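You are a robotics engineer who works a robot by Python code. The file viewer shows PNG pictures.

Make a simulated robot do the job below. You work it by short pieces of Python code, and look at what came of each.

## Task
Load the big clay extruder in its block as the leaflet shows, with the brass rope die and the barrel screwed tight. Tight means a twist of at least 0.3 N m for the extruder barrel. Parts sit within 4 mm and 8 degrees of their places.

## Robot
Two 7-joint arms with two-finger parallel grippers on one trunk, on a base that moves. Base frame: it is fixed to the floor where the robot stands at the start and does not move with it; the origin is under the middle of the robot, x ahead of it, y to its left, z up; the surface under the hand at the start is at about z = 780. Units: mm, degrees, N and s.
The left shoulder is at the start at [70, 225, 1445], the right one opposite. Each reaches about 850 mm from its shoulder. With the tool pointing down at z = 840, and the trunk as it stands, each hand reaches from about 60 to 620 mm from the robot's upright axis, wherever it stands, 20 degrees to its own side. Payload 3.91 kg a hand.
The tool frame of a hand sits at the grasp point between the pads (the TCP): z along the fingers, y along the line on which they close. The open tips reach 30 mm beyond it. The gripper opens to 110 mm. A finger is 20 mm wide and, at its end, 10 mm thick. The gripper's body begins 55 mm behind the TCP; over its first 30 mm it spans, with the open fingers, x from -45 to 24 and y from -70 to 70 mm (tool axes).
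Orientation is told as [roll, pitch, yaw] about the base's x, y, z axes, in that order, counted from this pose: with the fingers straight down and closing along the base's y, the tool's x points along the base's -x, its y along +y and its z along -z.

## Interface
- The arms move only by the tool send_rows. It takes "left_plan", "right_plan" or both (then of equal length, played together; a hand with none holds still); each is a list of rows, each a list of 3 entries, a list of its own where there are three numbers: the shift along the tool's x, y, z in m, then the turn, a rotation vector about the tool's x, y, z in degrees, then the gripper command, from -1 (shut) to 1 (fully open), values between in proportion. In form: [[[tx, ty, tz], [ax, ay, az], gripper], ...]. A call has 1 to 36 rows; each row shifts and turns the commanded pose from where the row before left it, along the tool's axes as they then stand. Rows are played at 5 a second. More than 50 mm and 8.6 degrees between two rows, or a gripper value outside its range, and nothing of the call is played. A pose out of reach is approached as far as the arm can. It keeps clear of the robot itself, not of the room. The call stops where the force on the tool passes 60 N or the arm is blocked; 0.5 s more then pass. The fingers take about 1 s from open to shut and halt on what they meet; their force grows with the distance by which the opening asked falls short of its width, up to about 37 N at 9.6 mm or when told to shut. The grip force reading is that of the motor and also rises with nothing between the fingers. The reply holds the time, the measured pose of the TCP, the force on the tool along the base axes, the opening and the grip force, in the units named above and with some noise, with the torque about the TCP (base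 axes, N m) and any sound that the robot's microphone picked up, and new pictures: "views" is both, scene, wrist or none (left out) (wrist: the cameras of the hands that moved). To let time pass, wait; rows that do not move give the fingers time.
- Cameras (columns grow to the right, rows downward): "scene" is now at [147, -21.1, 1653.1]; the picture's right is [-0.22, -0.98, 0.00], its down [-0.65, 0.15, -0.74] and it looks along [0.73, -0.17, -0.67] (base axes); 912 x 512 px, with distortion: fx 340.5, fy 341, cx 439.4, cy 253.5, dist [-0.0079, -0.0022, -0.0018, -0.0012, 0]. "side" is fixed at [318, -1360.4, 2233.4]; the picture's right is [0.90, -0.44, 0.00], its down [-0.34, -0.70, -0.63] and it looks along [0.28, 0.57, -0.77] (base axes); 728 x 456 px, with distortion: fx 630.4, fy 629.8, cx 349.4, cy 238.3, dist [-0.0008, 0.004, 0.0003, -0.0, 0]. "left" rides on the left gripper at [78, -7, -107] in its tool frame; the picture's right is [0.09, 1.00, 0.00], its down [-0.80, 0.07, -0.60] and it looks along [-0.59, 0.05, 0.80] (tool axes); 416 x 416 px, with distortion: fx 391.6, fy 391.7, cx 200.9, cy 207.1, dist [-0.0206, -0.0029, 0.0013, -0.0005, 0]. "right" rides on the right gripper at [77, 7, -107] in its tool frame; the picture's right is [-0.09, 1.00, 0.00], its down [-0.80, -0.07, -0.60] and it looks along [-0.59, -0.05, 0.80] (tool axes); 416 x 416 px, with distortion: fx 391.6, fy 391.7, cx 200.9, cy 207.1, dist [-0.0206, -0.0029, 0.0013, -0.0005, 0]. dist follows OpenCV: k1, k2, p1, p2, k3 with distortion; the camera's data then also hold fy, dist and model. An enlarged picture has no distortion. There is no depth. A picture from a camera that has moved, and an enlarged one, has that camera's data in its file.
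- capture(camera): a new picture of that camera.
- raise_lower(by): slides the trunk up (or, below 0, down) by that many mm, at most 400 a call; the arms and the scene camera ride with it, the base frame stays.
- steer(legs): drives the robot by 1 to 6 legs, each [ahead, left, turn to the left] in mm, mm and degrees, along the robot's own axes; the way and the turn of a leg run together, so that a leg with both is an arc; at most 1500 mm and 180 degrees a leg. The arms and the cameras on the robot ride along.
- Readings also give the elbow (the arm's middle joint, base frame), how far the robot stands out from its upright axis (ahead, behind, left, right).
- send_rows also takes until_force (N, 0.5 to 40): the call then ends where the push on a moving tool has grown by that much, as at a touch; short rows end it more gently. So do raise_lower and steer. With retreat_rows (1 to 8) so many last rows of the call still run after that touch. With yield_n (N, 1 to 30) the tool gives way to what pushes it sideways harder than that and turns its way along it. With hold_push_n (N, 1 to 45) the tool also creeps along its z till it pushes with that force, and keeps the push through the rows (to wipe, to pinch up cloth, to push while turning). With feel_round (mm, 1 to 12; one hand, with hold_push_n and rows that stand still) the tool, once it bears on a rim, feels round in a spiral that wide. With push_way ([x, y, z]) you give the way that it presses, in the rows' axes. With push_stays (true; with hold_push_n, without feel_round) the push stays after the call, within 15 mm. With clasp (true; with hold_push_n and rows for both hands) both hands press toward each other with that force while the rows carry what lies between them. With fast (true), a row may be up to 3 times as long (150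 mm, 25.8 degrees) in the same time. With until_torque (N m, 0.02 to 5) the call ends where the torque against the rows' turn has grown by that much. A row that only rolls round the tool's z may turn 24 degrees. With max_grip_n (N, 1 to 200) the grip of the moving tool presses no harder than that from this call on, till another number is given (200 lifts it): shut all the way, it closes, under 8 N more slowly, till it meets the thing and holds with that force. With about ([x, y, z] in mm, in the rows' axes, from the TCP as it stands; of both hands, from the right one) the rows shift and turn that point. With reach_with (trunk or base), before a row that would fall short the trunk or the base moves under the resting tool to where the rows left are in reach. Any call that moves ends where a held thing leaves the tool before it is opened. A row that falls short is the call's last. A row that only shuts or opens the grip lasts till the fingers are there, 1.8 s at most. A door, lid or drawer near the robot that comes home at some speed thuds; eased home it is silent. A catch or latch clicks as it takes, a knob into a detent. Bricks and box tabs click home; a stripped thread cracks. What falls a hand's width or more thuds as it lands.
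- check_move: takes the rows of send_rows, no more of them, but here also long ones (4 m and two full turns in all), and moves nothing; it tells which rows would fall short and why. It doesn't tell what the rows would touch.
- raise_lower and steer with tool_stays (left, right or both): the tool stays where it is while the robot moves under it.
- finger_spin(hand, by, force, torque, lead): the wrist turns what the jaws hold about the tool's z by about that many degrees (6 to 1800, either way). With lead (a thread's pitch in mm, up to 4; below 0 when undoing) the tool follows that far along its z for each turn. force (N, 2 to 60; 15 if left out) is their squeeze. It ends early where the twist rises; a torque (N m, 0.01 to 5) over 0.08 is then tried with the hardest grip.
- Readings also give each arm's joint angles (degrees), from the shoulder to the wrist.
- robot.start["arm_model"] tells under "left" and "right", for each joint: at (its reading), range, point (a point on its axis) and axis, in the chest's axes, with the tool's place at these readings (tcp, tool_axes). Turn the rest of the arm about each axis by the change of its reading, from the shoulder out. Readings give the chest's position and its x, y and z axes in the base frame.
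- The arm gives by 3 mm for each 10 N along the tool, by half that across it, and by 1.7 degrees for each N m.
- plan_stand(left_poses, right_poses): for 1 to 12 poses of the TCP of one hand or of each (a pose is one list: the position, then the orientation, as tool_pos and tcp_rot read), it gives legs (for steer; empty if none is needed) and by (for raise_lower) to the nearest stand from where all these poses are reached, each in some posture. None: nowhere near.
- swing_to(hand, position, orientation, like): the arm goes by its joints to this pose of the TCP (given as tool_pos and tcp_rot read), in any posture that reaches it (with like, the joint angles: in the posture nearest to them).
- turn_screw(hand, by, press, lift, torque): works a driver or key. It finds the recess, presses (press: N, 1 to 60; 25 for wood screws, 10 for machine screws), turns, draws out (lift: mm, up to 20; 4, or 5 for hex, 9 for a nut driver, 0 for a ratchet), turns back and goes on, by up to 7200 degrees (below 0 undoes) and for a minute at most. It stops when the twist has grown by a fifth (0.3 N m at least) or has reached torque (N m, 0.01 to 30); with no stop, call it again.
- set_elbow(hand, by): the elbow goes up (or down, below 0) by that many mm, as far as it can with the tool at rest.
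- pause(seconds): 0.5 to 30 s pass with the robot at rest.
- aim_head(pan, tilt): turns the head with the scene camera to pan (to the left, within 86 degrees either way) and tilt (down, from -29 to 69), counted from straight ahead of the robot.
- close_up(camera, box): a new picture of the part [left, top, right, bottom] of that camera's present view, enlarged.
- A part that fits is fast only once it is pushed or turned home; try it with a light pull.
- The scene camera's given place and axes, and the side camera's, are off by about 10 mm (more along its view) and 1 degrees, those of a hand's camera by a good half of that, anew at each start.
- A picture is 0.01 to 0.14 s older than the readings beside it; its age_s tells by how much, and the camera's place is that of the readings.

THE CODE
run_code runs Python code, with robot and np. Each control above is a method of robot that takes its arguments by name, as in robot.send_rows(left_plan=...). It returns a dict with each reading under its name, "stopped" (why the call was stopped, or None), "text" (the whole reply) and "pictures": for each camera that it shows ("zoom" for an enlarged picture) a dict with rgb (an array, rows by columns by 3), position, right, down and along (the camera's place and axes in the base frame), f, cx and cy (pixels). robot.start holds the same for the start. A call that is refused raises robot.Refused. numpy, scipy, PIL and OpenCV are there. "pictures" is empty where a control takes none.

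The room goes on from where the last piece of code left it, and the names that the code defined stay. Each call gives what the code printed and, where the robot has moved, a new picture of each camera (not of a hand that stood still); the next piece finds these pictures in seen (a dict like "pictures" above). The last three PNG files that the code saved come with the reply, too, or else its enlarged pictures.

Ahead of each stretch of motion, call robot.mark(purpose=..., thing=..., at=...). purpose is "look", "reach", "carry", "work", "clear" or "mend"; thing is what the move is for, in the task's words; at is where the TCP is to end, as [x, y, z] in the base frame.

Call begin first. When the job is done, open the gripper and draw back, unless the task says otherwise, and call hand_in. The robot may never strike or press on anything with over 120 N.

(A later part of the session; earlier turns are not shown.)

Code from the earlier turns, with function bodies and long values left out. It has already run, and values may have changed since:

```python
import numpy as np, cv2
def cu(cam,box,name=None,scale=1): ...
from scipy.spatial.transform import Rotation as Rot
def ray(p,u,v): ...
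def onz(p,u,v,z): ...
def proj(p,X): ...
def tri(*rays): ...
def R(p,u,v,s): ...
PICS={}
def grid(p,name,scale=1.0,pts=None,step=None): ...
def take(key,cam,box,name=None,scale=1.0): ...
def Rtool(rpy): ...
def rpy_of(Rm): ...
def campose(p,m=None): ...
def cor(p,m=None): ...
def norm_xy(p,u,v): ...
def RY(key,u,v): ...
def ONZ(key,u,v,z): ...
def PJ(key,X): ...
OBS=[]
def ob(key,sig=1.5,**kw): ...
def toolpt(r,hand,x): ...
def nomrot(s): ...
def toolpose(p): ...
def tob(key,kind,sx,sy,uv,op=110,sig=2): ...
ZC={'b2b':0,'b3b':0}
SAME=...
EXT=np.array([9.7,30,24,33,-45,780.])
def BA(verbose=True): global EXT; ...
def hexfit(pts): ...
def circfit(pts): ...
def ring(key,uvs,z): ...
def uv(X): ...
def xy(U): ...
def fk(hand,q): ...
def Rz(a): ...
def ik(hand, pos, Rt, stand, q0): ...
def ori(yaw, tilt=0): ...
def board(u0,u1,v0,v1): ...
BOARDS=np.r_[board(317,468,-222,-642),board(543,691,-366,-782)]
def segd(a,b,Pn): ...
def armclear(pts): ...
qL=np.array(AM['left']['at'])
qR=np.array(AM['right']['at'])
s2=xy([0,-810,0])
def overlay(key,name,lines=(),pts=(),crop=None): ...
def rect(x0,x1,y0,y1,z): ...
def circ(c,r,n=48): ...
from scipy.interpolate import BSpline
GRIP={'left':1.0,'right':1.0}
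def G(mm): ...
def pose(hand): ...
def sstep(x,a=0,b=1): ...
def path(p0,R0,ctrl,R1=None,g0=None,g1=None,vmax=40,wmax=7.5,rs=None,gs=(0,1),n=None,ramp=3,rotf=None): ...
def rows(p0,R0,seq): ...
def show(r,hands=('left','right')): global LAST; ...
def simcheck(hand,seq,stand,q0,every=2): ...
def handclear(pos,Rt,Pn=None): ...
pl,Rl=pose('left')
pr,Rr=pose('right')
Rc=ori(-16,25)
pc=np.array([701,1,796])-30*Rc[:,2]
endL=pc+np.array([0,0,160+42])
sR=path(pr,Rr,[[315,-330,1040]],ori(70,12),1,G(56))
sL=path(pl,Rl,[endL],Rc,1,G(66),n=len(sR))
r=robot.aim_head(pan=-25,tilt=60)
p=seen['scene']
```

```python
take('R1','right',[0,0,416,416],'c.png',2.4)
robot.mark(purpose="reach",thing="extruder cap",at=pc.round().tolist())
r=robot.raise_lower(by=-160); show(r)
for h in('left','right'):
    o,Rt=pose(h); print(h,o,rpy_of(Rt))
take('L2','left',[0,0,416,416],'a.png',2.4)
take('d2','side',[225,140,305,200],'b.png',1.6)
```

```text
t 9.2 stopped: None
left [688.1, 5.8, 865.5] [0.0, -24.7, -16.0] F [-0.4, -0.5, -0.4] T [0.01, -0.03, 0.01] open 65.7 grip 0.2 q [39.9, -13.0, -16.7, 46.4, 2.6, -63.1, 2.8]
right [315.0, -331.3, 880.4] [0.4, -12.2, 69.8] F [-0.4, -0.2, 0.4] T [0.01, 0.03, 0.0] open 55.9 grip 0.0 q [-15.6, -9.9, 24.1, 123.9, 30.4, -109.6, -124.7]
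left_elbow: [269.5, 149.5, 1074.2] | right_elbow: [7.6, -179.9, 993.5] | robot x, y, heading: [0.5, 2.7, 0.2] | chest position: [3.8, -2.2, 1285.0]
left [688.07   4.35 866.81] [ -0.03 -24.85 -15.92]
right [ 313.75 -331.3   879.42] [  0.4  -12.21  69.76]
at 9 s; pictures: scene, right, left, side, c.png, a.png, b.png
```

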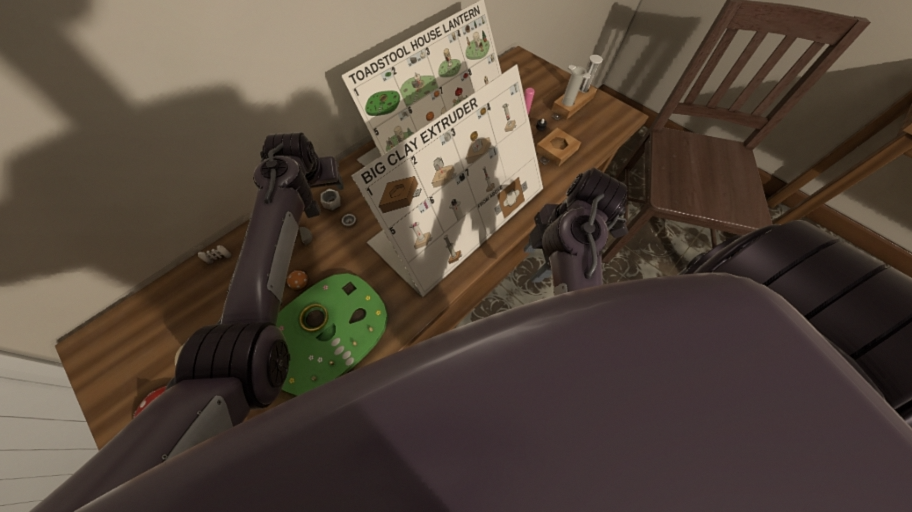

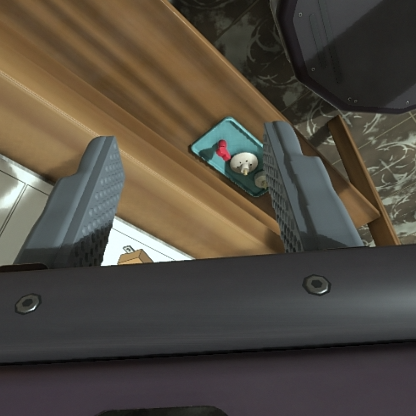

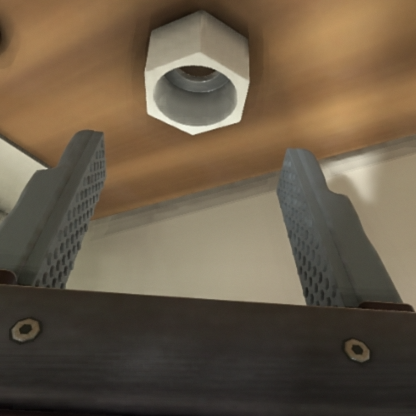

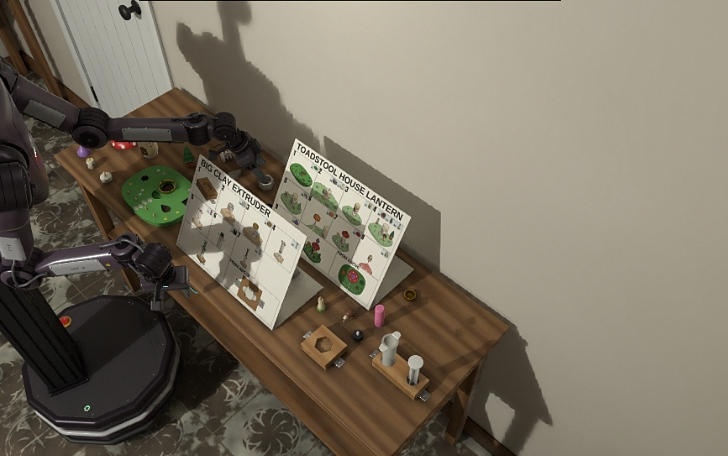

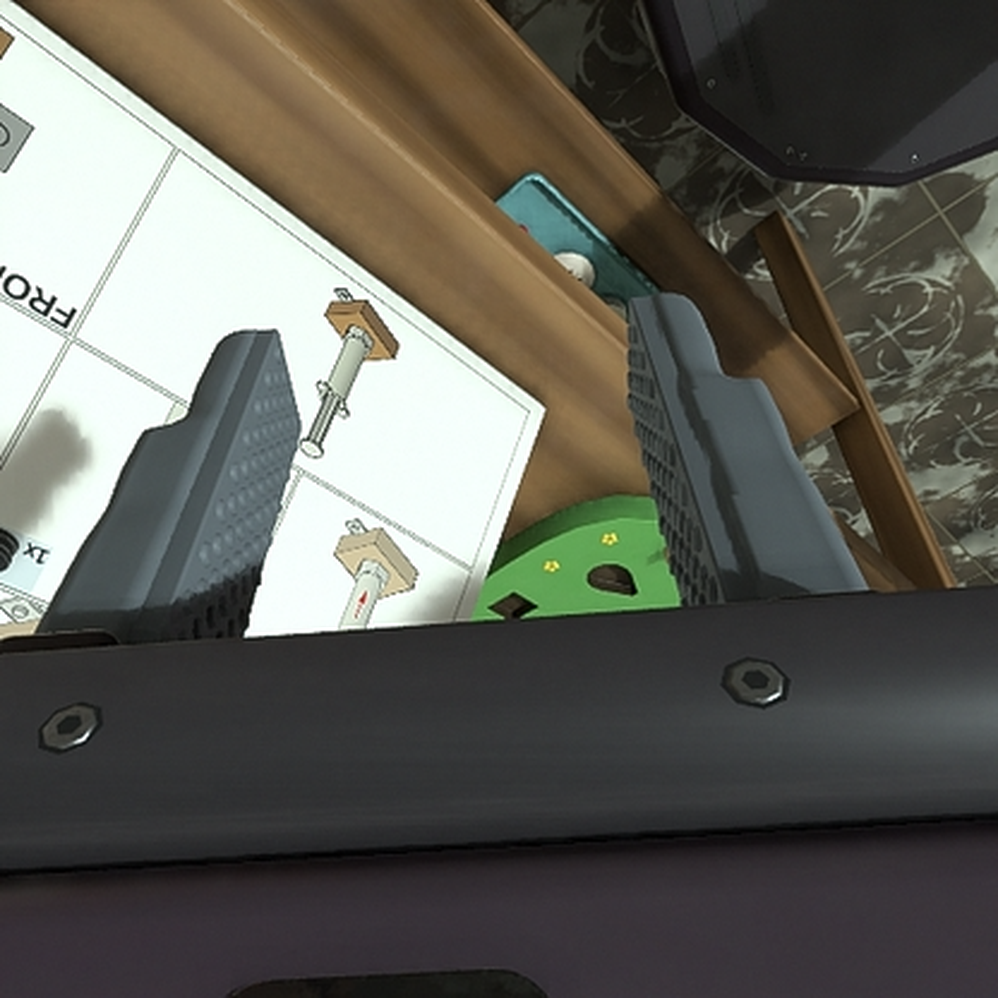

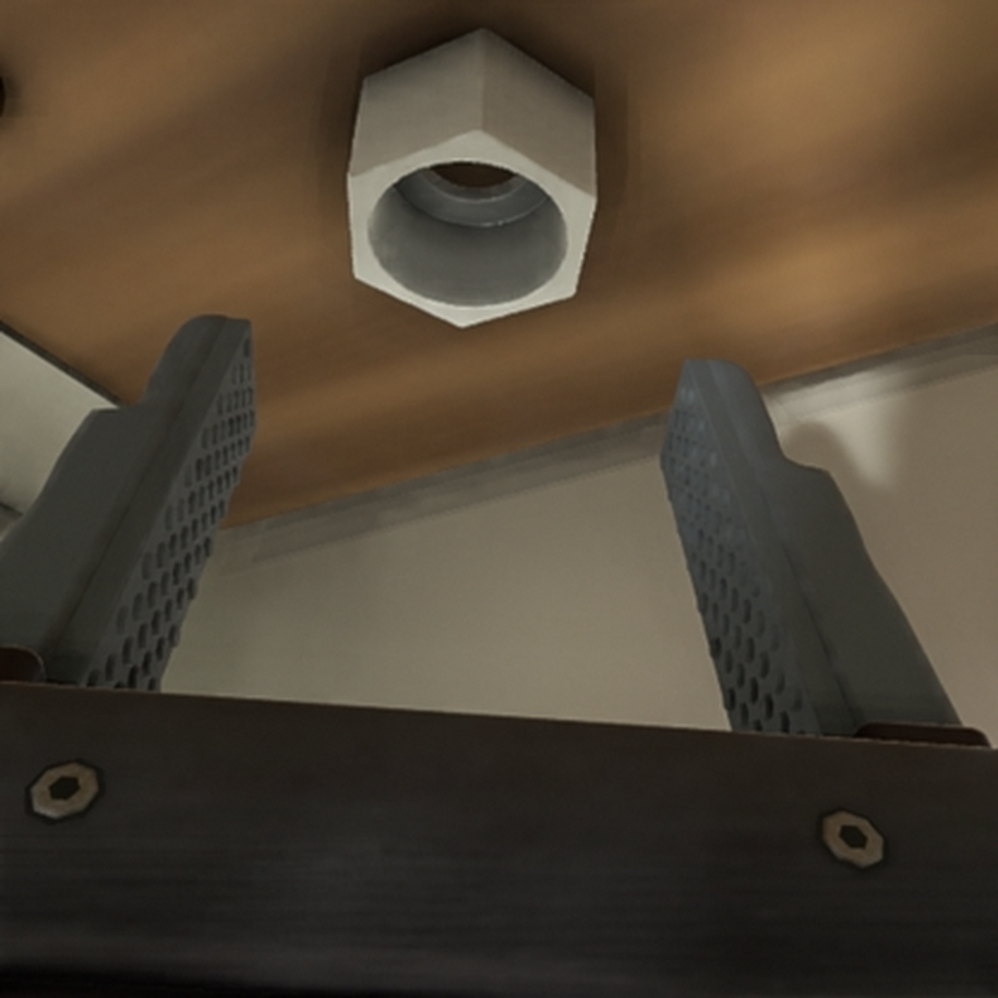

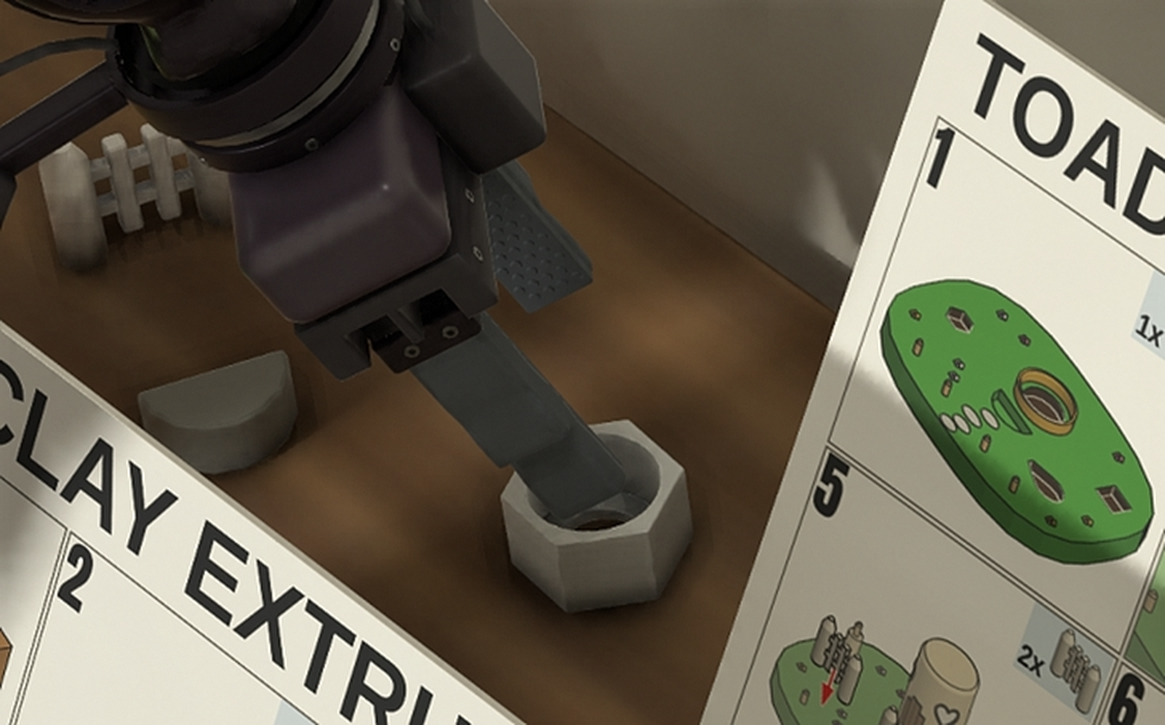

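```python
for i in range(3): print(pose('left')[0])
ob('L2',sig=2,c164=(478,129),c104=(597,196),c44=(575,295),c344=(464,327),c284=(356,277),c224=(348,177),c164b=(484,28),c104b=(594,101),c224b=(364,77))
ob('sc2',sig=2,c344=(457,127),c284=(528,167),c224=(518,252),c164=(431,284),c104=(356,241),c44=(371,160),c164b=(441,338))
ob('sd4',sig=2,c44=(1025,134),c344=(1066,169),c284=(1037,214),c224=(969,222),c164=(928,186),c104=(957,143),c224b=(975,277))
ZC.update(c164b=0,c224b=0)
SAME+= [('c164','c104'),('c104','c44'),('c44','c344'),('c344','c284'),('c284','c224')]
tob('L2','tip',1,-1,(250,319),op=65.8);tob('L2','tip',-1,-1,(257,426),op=65.8);tob('L2','tip',1,1,(687,359),op=65.8);tob('L2','tip',-1,1,(660,458),op=65.8)
tob('R1','tip',1,-1,(276,329),op=55.9);tob('R1','tip',-1,-1,(302,423),op=55.9);tob('R1','tip',1,1,(630,297),op=55.9)
ob('R1',leafNL=(545,407),frNL=(529,410),iBM=(176,151),i67=(71,338),i56=(298,470),yel=(610,539))
ob('s1a',sig=1.5,leafNL=(650,851),frNL=(657,835),leafTL=(412,465),leafTR=(985,33),i67=(840,526),iBM=(882,621),i56=(723,624),pink2=(302,819),tree=(48,809),b1=(1147,206),b2=(1233,266),b3=(1159,323),b4=(1074,265),pist=(1095,173),clay=(1045,66))
P,SD=BA()
cc=np.array([P[n] for n in('c164','c104','c44','c344','c284','c224')]);print(cc,hexfit(cc))
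print(hexfit([ONZ('L2',*q,cc[:,2].mean()) for q in[(478,129),(597,196),(575,295),(464,327),(356,277),(348,177)]]))
print(ring('L2',[(369,232),(567,240),(470,161),(468,306)],cc[:,2].mean()))
```

```text
[688.07   4.35 866.81]
[688.07   4.35 866.81]
[688.07   4.35 866.81]
scene [-1.3, -0.32, 0.13, -0.03, 7.43, -8.99] [0.11, 0.1, 0.05, 1.7, 1.89, 0.78]
side [-0.56, 0.3, 0.87, -3.13, -5.18, 0.99] [0.11, 0.13, 0.1, 4.14, 3.48, 3.26]
left [0.11, -0.1, -0.37, 2.87, -0.92, 9.39] [0.15, 0.1, 0.1, 0.22, 0.67, 0.72]
right [-0.07, 0.2, 0.22, 3.05, 3.64, 1.3] [0.09, 0.08, 0.09, 0.29, 0.6, 0.73]
ext [  9.51  29.12  22.96  24.68 -63.72 782.48] [0.1  0.87 1.1  0.54 1.25 0.97]
  res ('sd5', 'tree') [-1.27  3.93]
  res ('sc1', 'b4') [ 3.73 -4.8 ]
  res ('s1a', 'tree') [-7.2  -2.59]
  res ('s1a', 'b3') [-0.17  8.35]
  res ('s1a', 'b4') [-2.76  5.  ]
  res ('R1', 'tip') [ 5.32 -0.46]
  res ('R1', 'tip') [3.01 4.81]
[[677.59   6.   806.96]
 [694.33  22.82 806.63]
 [717.78  16.55 806.6 ]
 [723.47  -6.31 806.76]
 [706.28 -22.97 807.13]
 [682.94 -16.82 807.3 ]] (array([700.4 ,  -0.12]), array([23.62, 23.73, 24.09, 23.88, 23.59, 24.16]), np.float64(-15.544082558343034), np.float64(41.3000073175211))
(array([700.33,  -0.22]), array([23.53, 23.87, 23.83, 23.85, 23.76, 23.85]), np.float64(-14.884507089948825), np.float64(41.18905119291377))
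(array([700.37,  -0.53]), np.float64(34.8154692755636))
at 9 s; pictures: none, as the robot has not moved
```

```python
OBS[:]=[o for o in OBS if (o[0],o[1]) not in {('s1a','tree'),('s1a','b3'),('s1a','b4'),('sc1','b4')}]
P,SD=BA(False); cc=np.array([P[n] for n in('c164','c104','c44','c344','c284','c224')]); h=hexfit(cc); print(h,cc[:,2].mean(),EXT)
Rc=ori(h[2],25); pc=np.array([h[0][0],h[0][1],cc[:,2].mean()-8.5])-30*Rc[:,2]
pl,Rl=pose('left')
s=path(pl,Rl,[pc],Rc,GRIP['left'],None,vmax=14,ramp=2)
s.append((pc,Rc,-1))
robot.mark(purpose="reach",thing="extruder cap",at=pc.round().tolist())
r=robot.send_rows(left_plan=rows(pl,Rl,s),max_grip_n=30); show(r,['left']); GRIP['left']=-1
o,Rt=pose('left'); print(pc,o,rpy_of(Rt))
take('L3','left',[0,0,416,416],'a.png',2.4)
take('d3','side',[235,155,295,200],'b.png',1.6)
```

```text
(array([700.62,  -0.2 ]), array([23.65, 23.77, 24.13, 23.92, 23.62, 24.21]), np.float64(-15.575212160647597), np.float64(41.36827112617642)) 806.9254952824284 [  9.51  28.77  22.84  24.75 -63.93 782.36]
t 11.9 stopped: None
left [688.7, 3.4, 822.8] [0.1, -25.1, -15.9] F [-0.9, -0.7, 0.6] T [-0.01, -0.02, -0.03] open 41.1 grip 28.9 q [42.0, -13.7, -16.2, 35.9, 2.3, -54.6, 3.3]
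left_elbow: [280.1, 150.1, 1082.1] | right_elbow: [7.6, -179.9, 993.5] | left joints allow a turn about the tool's z of: [310.0, 0.0] | robot x, y, heading: [0.5, 2.7, 0.2] | chest position: [4.0, -2.2, 1285.0]
[688.41   3.2  825.61] [688.5    3.03 823.75] [  0.12 -25.16 -15.87]
at 12 s; pictures: scene, left, side, a.png, b.png
```

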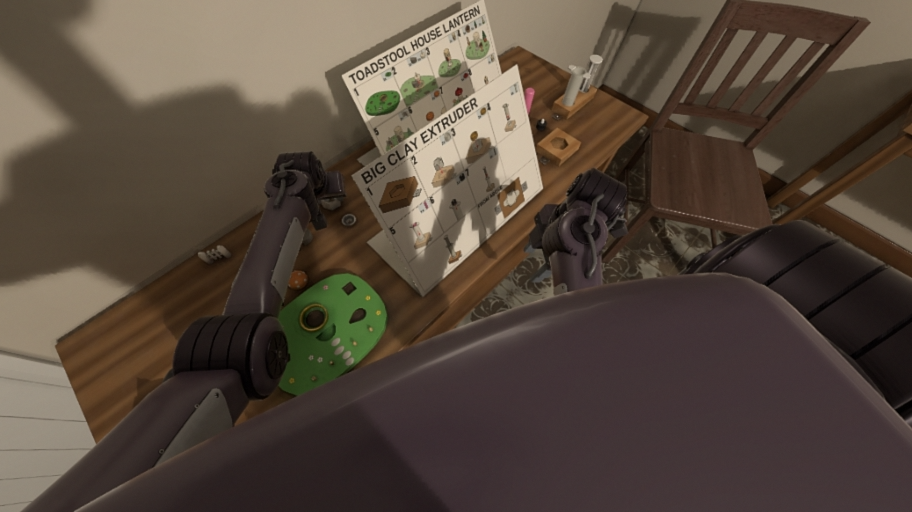

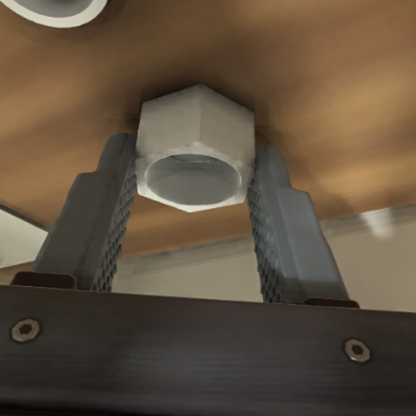

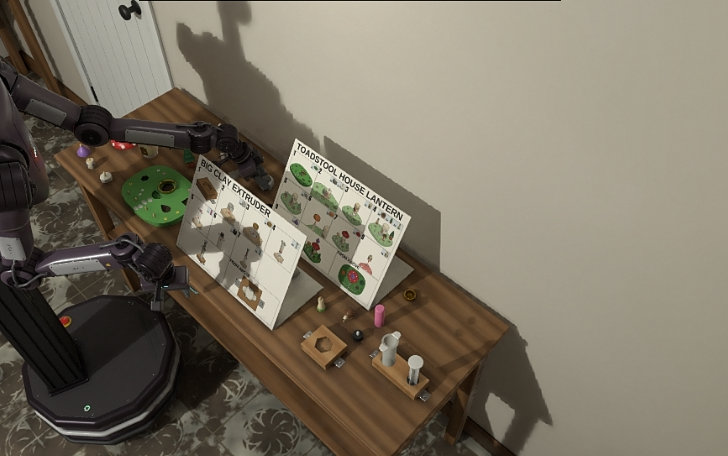

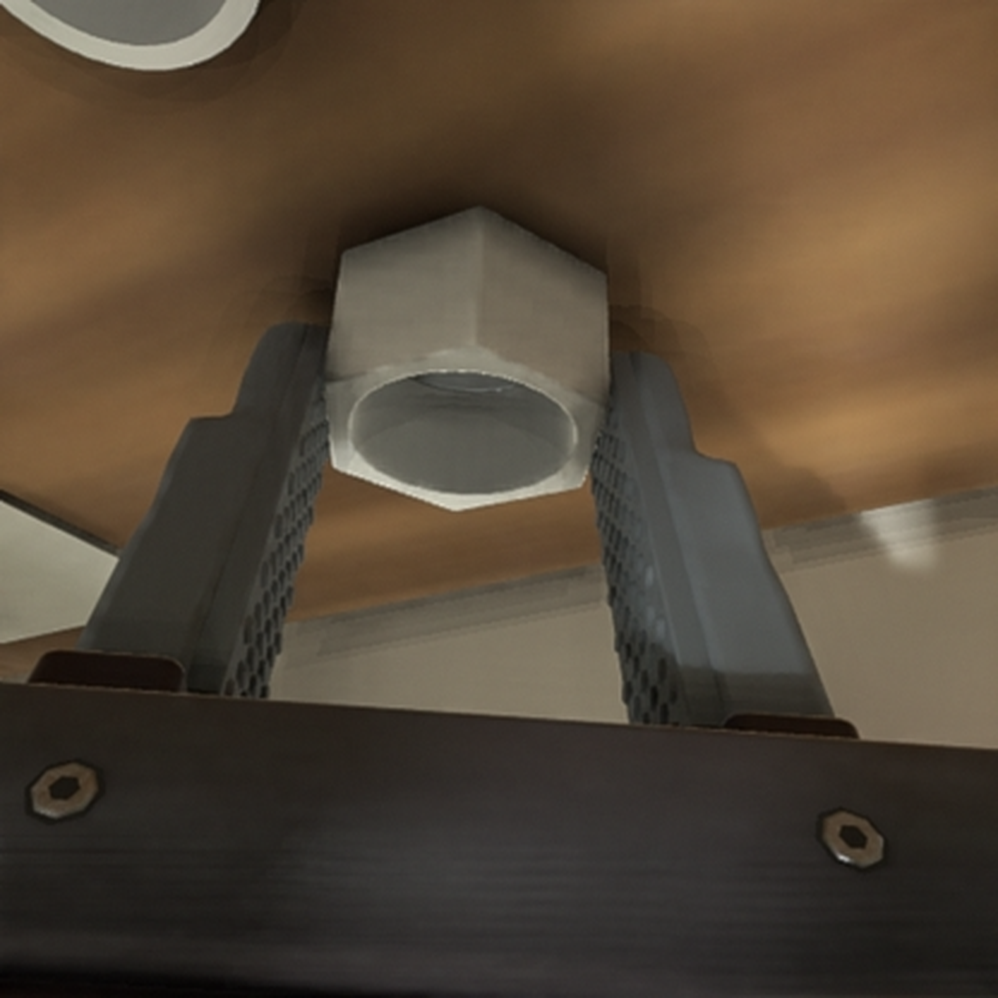

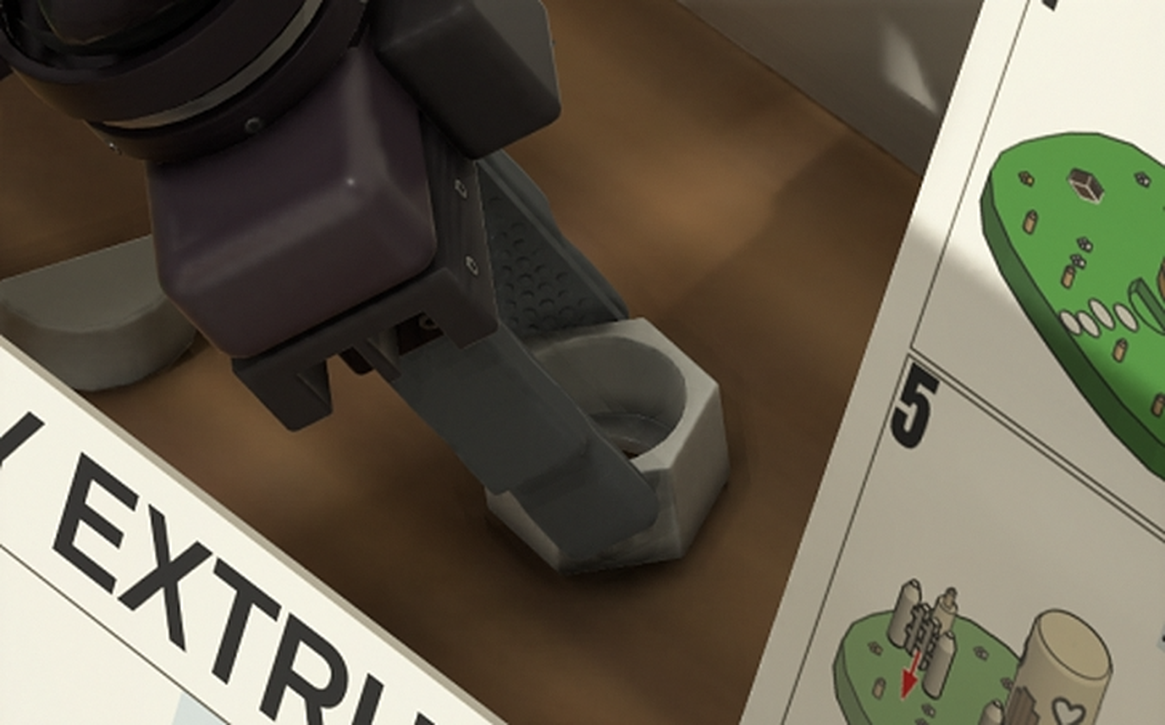

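```python
o3,R3=toolpose(PICS['L3'])
ztop=cc[:,2].mean()
top=[ONZ('L3',*q,ztop) for q in[(475,345),(611,397),(584,487),(456,511),(331,467),(325,380)]]
bot=[ONZ('L3',*q,EXT[5]) for q in[(479,206),(607,274),(343,251)]]
print(hexfit(top),bot,ring('L3',[(350,425),(577,438),(468,371),(462,493)],ztop))
Rcar=ori(-50,25); pcar=np.array([312,-38,930.])
p0=o3+[0,0,80]
s=path(p0,R3,[[640,80,930],[480,125,932],[335,60,930],pcar],Rcar,-1,None,rs=(0.2,1))
simcheck('left',s,(0,0,0,1365),LAST['left_joint angles'])
def arc_leg(dxy,heading,turn):
    d=Rz(-heading)[:2,:2]@np.array(dxy); t=np.radians(turn)
    M=np.array([[np.sin(t),-(1-np.cos(t))],[1-np.cos(t),np.sin(t)]])/t
    return [*np.linalg.solve(M,d),turn]
leg=arc_leg(s2[:2]-[0.5,2.7],0.2,39.3);print(leg)
pr,Rr=pose('right')
for f in np.linspace(0.01,1,11):
    t=np.radians(leg[2]*f); M=np.array([[np.sin(t),-(1-np.cos(t))],[1-np.cos(t),np.sin(t)]])/t
    b=np.r_[M@np.array(leg[:2])*f,0];Rb=Rz(leg[2]*f)
    print(np.round(uv(b)),np.round(uv(b+Rb@pcar)),handclear(b+Rb@pcar,Rb@Rcar),np.round(uv(b+Rb@(pr+[0,0,80]))),handclear(b+Rb@(pr+[0,0,80]),Rb@Rr))
```

```text
(array([698.92,   0.15]), array([22.67, 24.09, 24.03, 24.07, 24.01, 23.45]), np.float64(-15.238577582850708), np.float64(41.08446783022616)) [array([676.65,   5.93, 782.36]), array([693.33,  22.81, 782.36]), array([682.36, -16.4 , 782.36])] (array([699.17,   0.1 ]), np.float64(34.36259187088284))
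0 [ 647. -217.  907.] [ 41. -13. -16.  38.   2. -56.   3.] 0.0 [337, 121, 119, 130] [82, 99, 64, 91]
2 [ 627. -168.  919.] [ 28.  -9. -15.  61.   3. -65.  -2.] 0.0 [375, 154, 144, 141] [119, 94, 86, 107]
4 [ 576. -112.  929.] [ 12.  -5. -13.  83.   2. -72.  -6.] 0.0 [429, 204, 174, 157] [99, 87, 103, 140]
6 [508. -76. 931.] [ -3.  -6. -10. 100.   0. -75. -16.] 0.0 [480, 256, 212, 186] [102, 97, 103, 174]
8 [433. -60. 931.] [-17.  -9. -10. 112.  -2. -75. -27.] 0.0 [532, 303, 249, 218] [103, 132, 128, 212]
10 [358. -72. 930.] [-27.  -6. -17. 119.  -3. -74. -30.] 0.0 [587, 335, 272, 236] [123, 164, 156, 234]
12 [ 301. -114.  930.] [-24.   6. -33. 119.   2. -72. -20.] 0.0 [603, 338, 271, 233] [109, 147, 141, 220]
14 [ 281. -140.  930.] [-18.  10. -43. 117.   5. -72. -13.] 0.0 [590, 330, 267, 229] [91, 133, 133, 207]
[np.float64(-6.460992818947119), np.float64(-828.5007657816951), 39.3]
[-3. -8.  0.] [ 280. -146.  930.] [87, 129, 131, 204] [ 186. -422.  959.] [133, 177, 189, 251]
[-28. -86.   0.] [ 263. -205.  930.] [54, 107, 121, 179] [ 189. -487.  959.] [129, 173, 187, 245]
[ -47. -166.    0.] [ 251. -264.  930.] [58, 109, 129, 169] [ 196. -551.  959.] [121, 165, 181, 234]
[ -61. -246.    0.] [ 243. -324.  930.] [66, 118, 137, 177] [ 208. -614.  959.] [110, 154, 171, 224]
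[ -70. -328.    0.] [ 240. -385.  930.] [71, 124, 141, 185] [ 224. -677.  959.] [107, 148, 159, 226]
[ -72. -410.    0.] [ 240. -446.  930.] [72, 126, 142, 189] [ 244. -738.  959.] [130, 161, 163, 242]
[ -70. -492.    0.] [ 244. -507.  930.] [70, 125, 140, 190] [ 268. -798.  959.] [169, 190, 183, 270]
[ -62. -574.    0.] [ 253. -567.  930.] [65, 120, 134, 187] [ 296. -856.  959.] [214, 227, 214, 305]
[ -48. -654.    0.] [ 265. -627.  930.] [56, 113, 125, 180] [ 328. -912.  959.] [235, 270, 253, 345]
[ -29. -734.    0.] [ 282. -685.  930.] [45, 102, 113, 170] [ 364. -965.  959.] [241, 274, 282, 354]
[  -4. -812.    0.] [ 302. -742.  930.] [57, 96, 116, 160] [  403. -1016.   959.] [257, 283, 286, 365]
at 12 s; pictures: none, as the robot has not moved
```

```python
CAP_T=R3.T@(np.array([699.1,0.1,EXT[5]])-o3)   # cap bottom centre in the tool frame
CAP_R=R3.T@Rz(-15.3)
robot.mark(purpose="carry",thing="extruder cap",at=pcar.tolist())
r=robot.raise_lower(by=80); show(r,['left'])
pl,Rl=pose('left')
if r['stopped'] is None and r['left_opening']>38:
    s=path(pl,Rl,[[640,80,930],[480,125,932],[335,60,930],pcar],Rcar,-1,None,rs=(0.2,1))
    r=robot.send_rows(left_plan=rows(pl,Rl,s)); show(r)
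```

```text
t 13.4 stopped: None
left [688.0, 4.4, 902.7] [0.1, -24.8, -15.9] F [0.2, -0.5, -0.4] T [0.02, 0.01, -0.03] open 41.1 grip 28.9 q [42.1, -13.8, -16.2, 35.7, 2.5, -54.5, 3.1]
left_elbow: [279.9, 148.2, 1162.8] | right_elbow: [8.5, -182.5, 1077.9] | robot x, y, heading: [0.5, 2.7, 0.2] | chest position: [3.9, -2.0, 1364.9]
t 17.6 stopped: None
left [312.0, -39.6, 935.2] [-0.1, -25.0, -49.8] F [0.4, -0.1, -0.7] T [-0.01, -0.03, -0.05] open 41.1 grip 29.2 q [-15.2, 12.8, -43.3, 117.8, -3.0, -73.0, -2.3]
right [313.7, -330.3, 960.1] [0.4, -12.2, 69.8] F [-0.2, 0.0, -0.2] T [-0.02, -0.01, 0.01] open 55.9 grip 0.1 q [-15.5, -9.6, 23.8, 123.6, 30.8, -109.6, -124.7]
left_elbow: [5.3, 276.8, 1075.2] | right_elbow: [8.6, -183.5, 1071.9] | left joints allow a turn about the tool's z of: [320.0, -100.0] | robot x, y, heading: [0.5, 2.7, 0.2] | chest position: [2.0, -0.6, 1364.1]
at 18 s; pictures: scene, right, left, side
```

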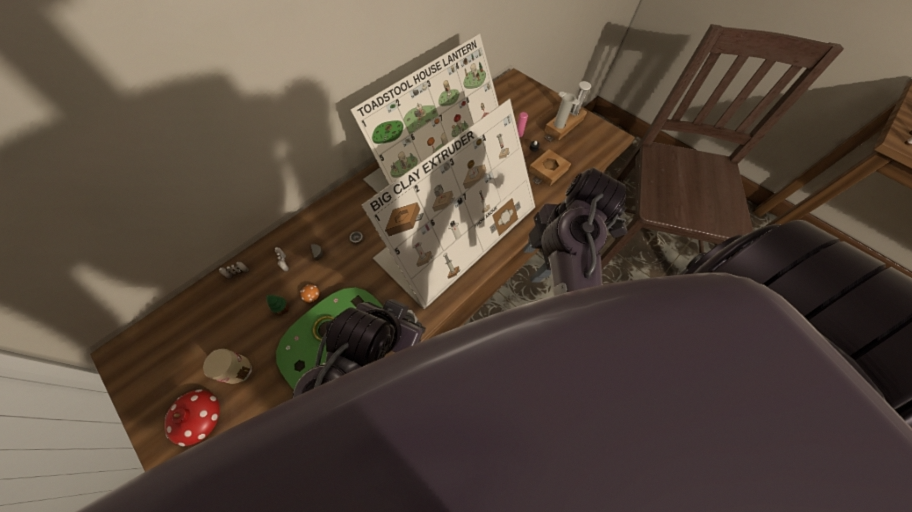

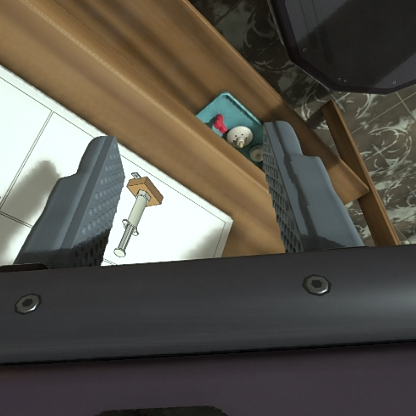

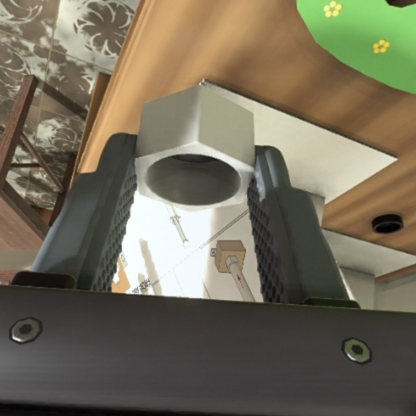

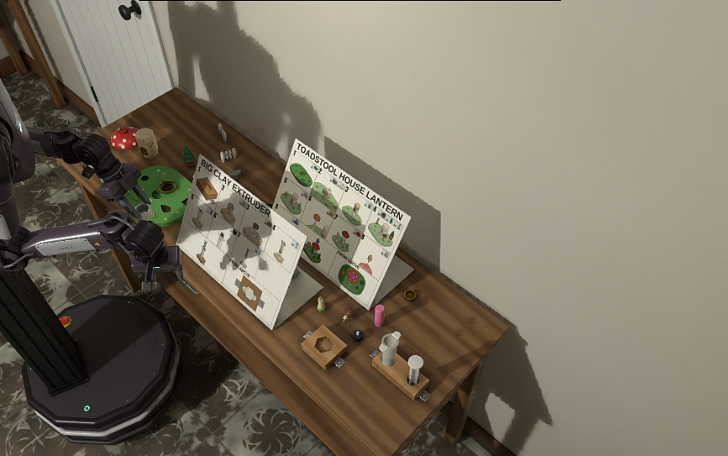

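```python
take('L4','left',[0,0,416,416],None,2.4)
print([np.round(uv(ONZ('L4',u,v,0))) for u,v in((0,0),(0,170),(200,0),(250,150))])
robot.mark(purpose="carry",thing="extruder cap",at=(np.r_[s2[:2],0]+Rz(39.5)@np.array([312,-39,935])).round().tolist())
r=robot.steer(legs=[[float(leg[0]),float(leg[1]),float(leg[2])]]); show(r)
print(uv([*r['robot x, y, heading'][:2],0]))
```

```text
[array([ -21., -898.,    0.]), array([  -19., -1177.,     0.]), array([ 188., -792.,    0.]), array([ 288., -978.,    0.])]
t 23.1 stopped: None
left [534.9, -604.8, 931.9] [-0.2, -25.0, -10.5] F [0.4, -0.7, -0.9] T [0.01, 0.02, 0.01] open 41.1 grip 29.2 q [-15.3, 12.8, -43.2, 117.8, -3.1, -72.9, -2.3]
right [719.0, -828.8, 960.8] [0.4, -12.1, 109.0] F [-0.7, -0.7, 0.1] T [-0.04, 0.02, -0.01] open 55.9 grip 0.1 q [-15.9, -8.2, 22.7, 123.4, 33.8, -109.8, -126.1]
left_elbow: [96.7, -554.1, 1075.4] | right_elbow: [395.1, -913.4, 1073.7] | robot x, y, heading: [266.9, -771.2, 39.4] | chest position: [271.2, -770.0, 1364.0]
[  -5.84 -816.06    0.  ]
at 23 s; pictures: scene, right, left, side, 079_zoom.png
```

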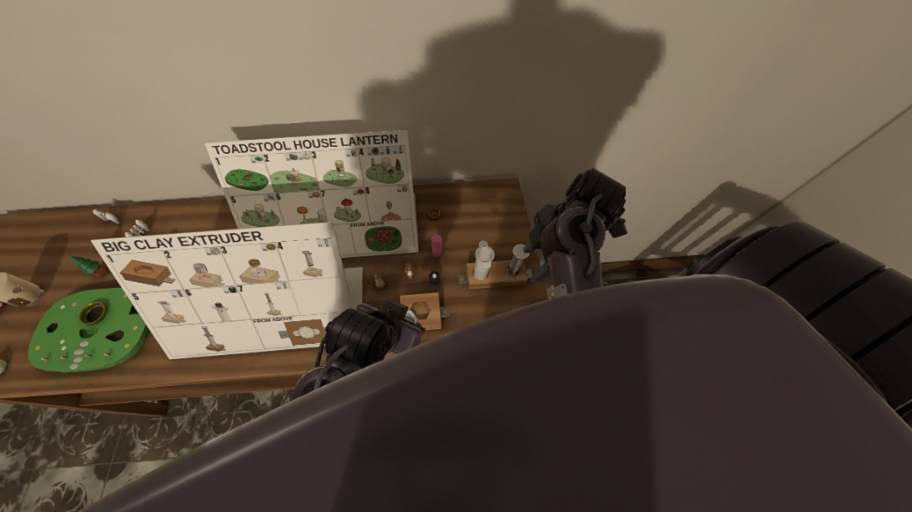

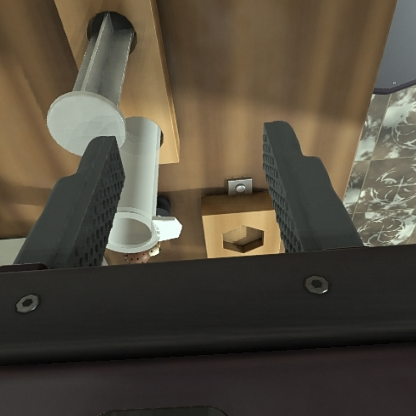

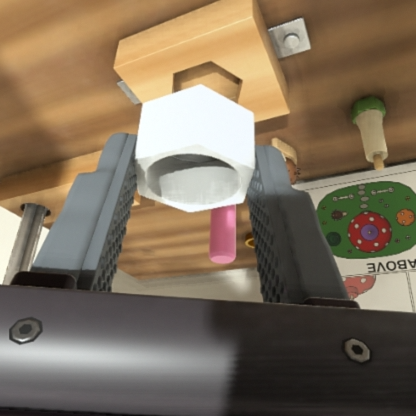

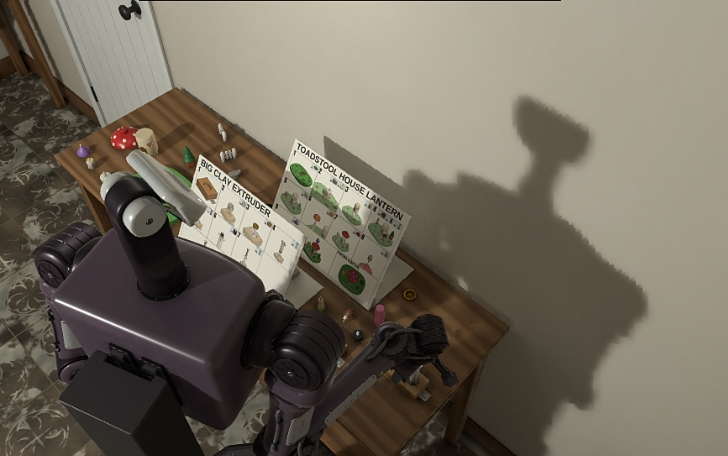

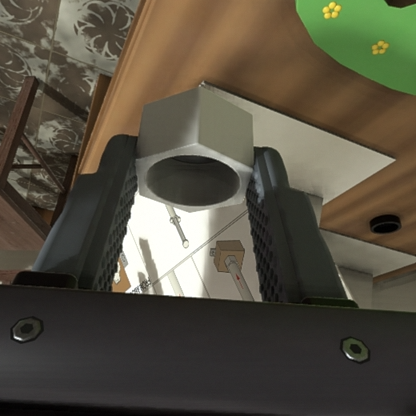

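```python
take('L5','left',[105,0,325,220],'a.png',2.6)
take('R5','right',[185,160,295,270],'b.png',2.4)
take('S5','scene',[385,195,545,335],'c.png',1.7)
```

```text
at 23 s; pictures: a.png, b.png, c.png
```

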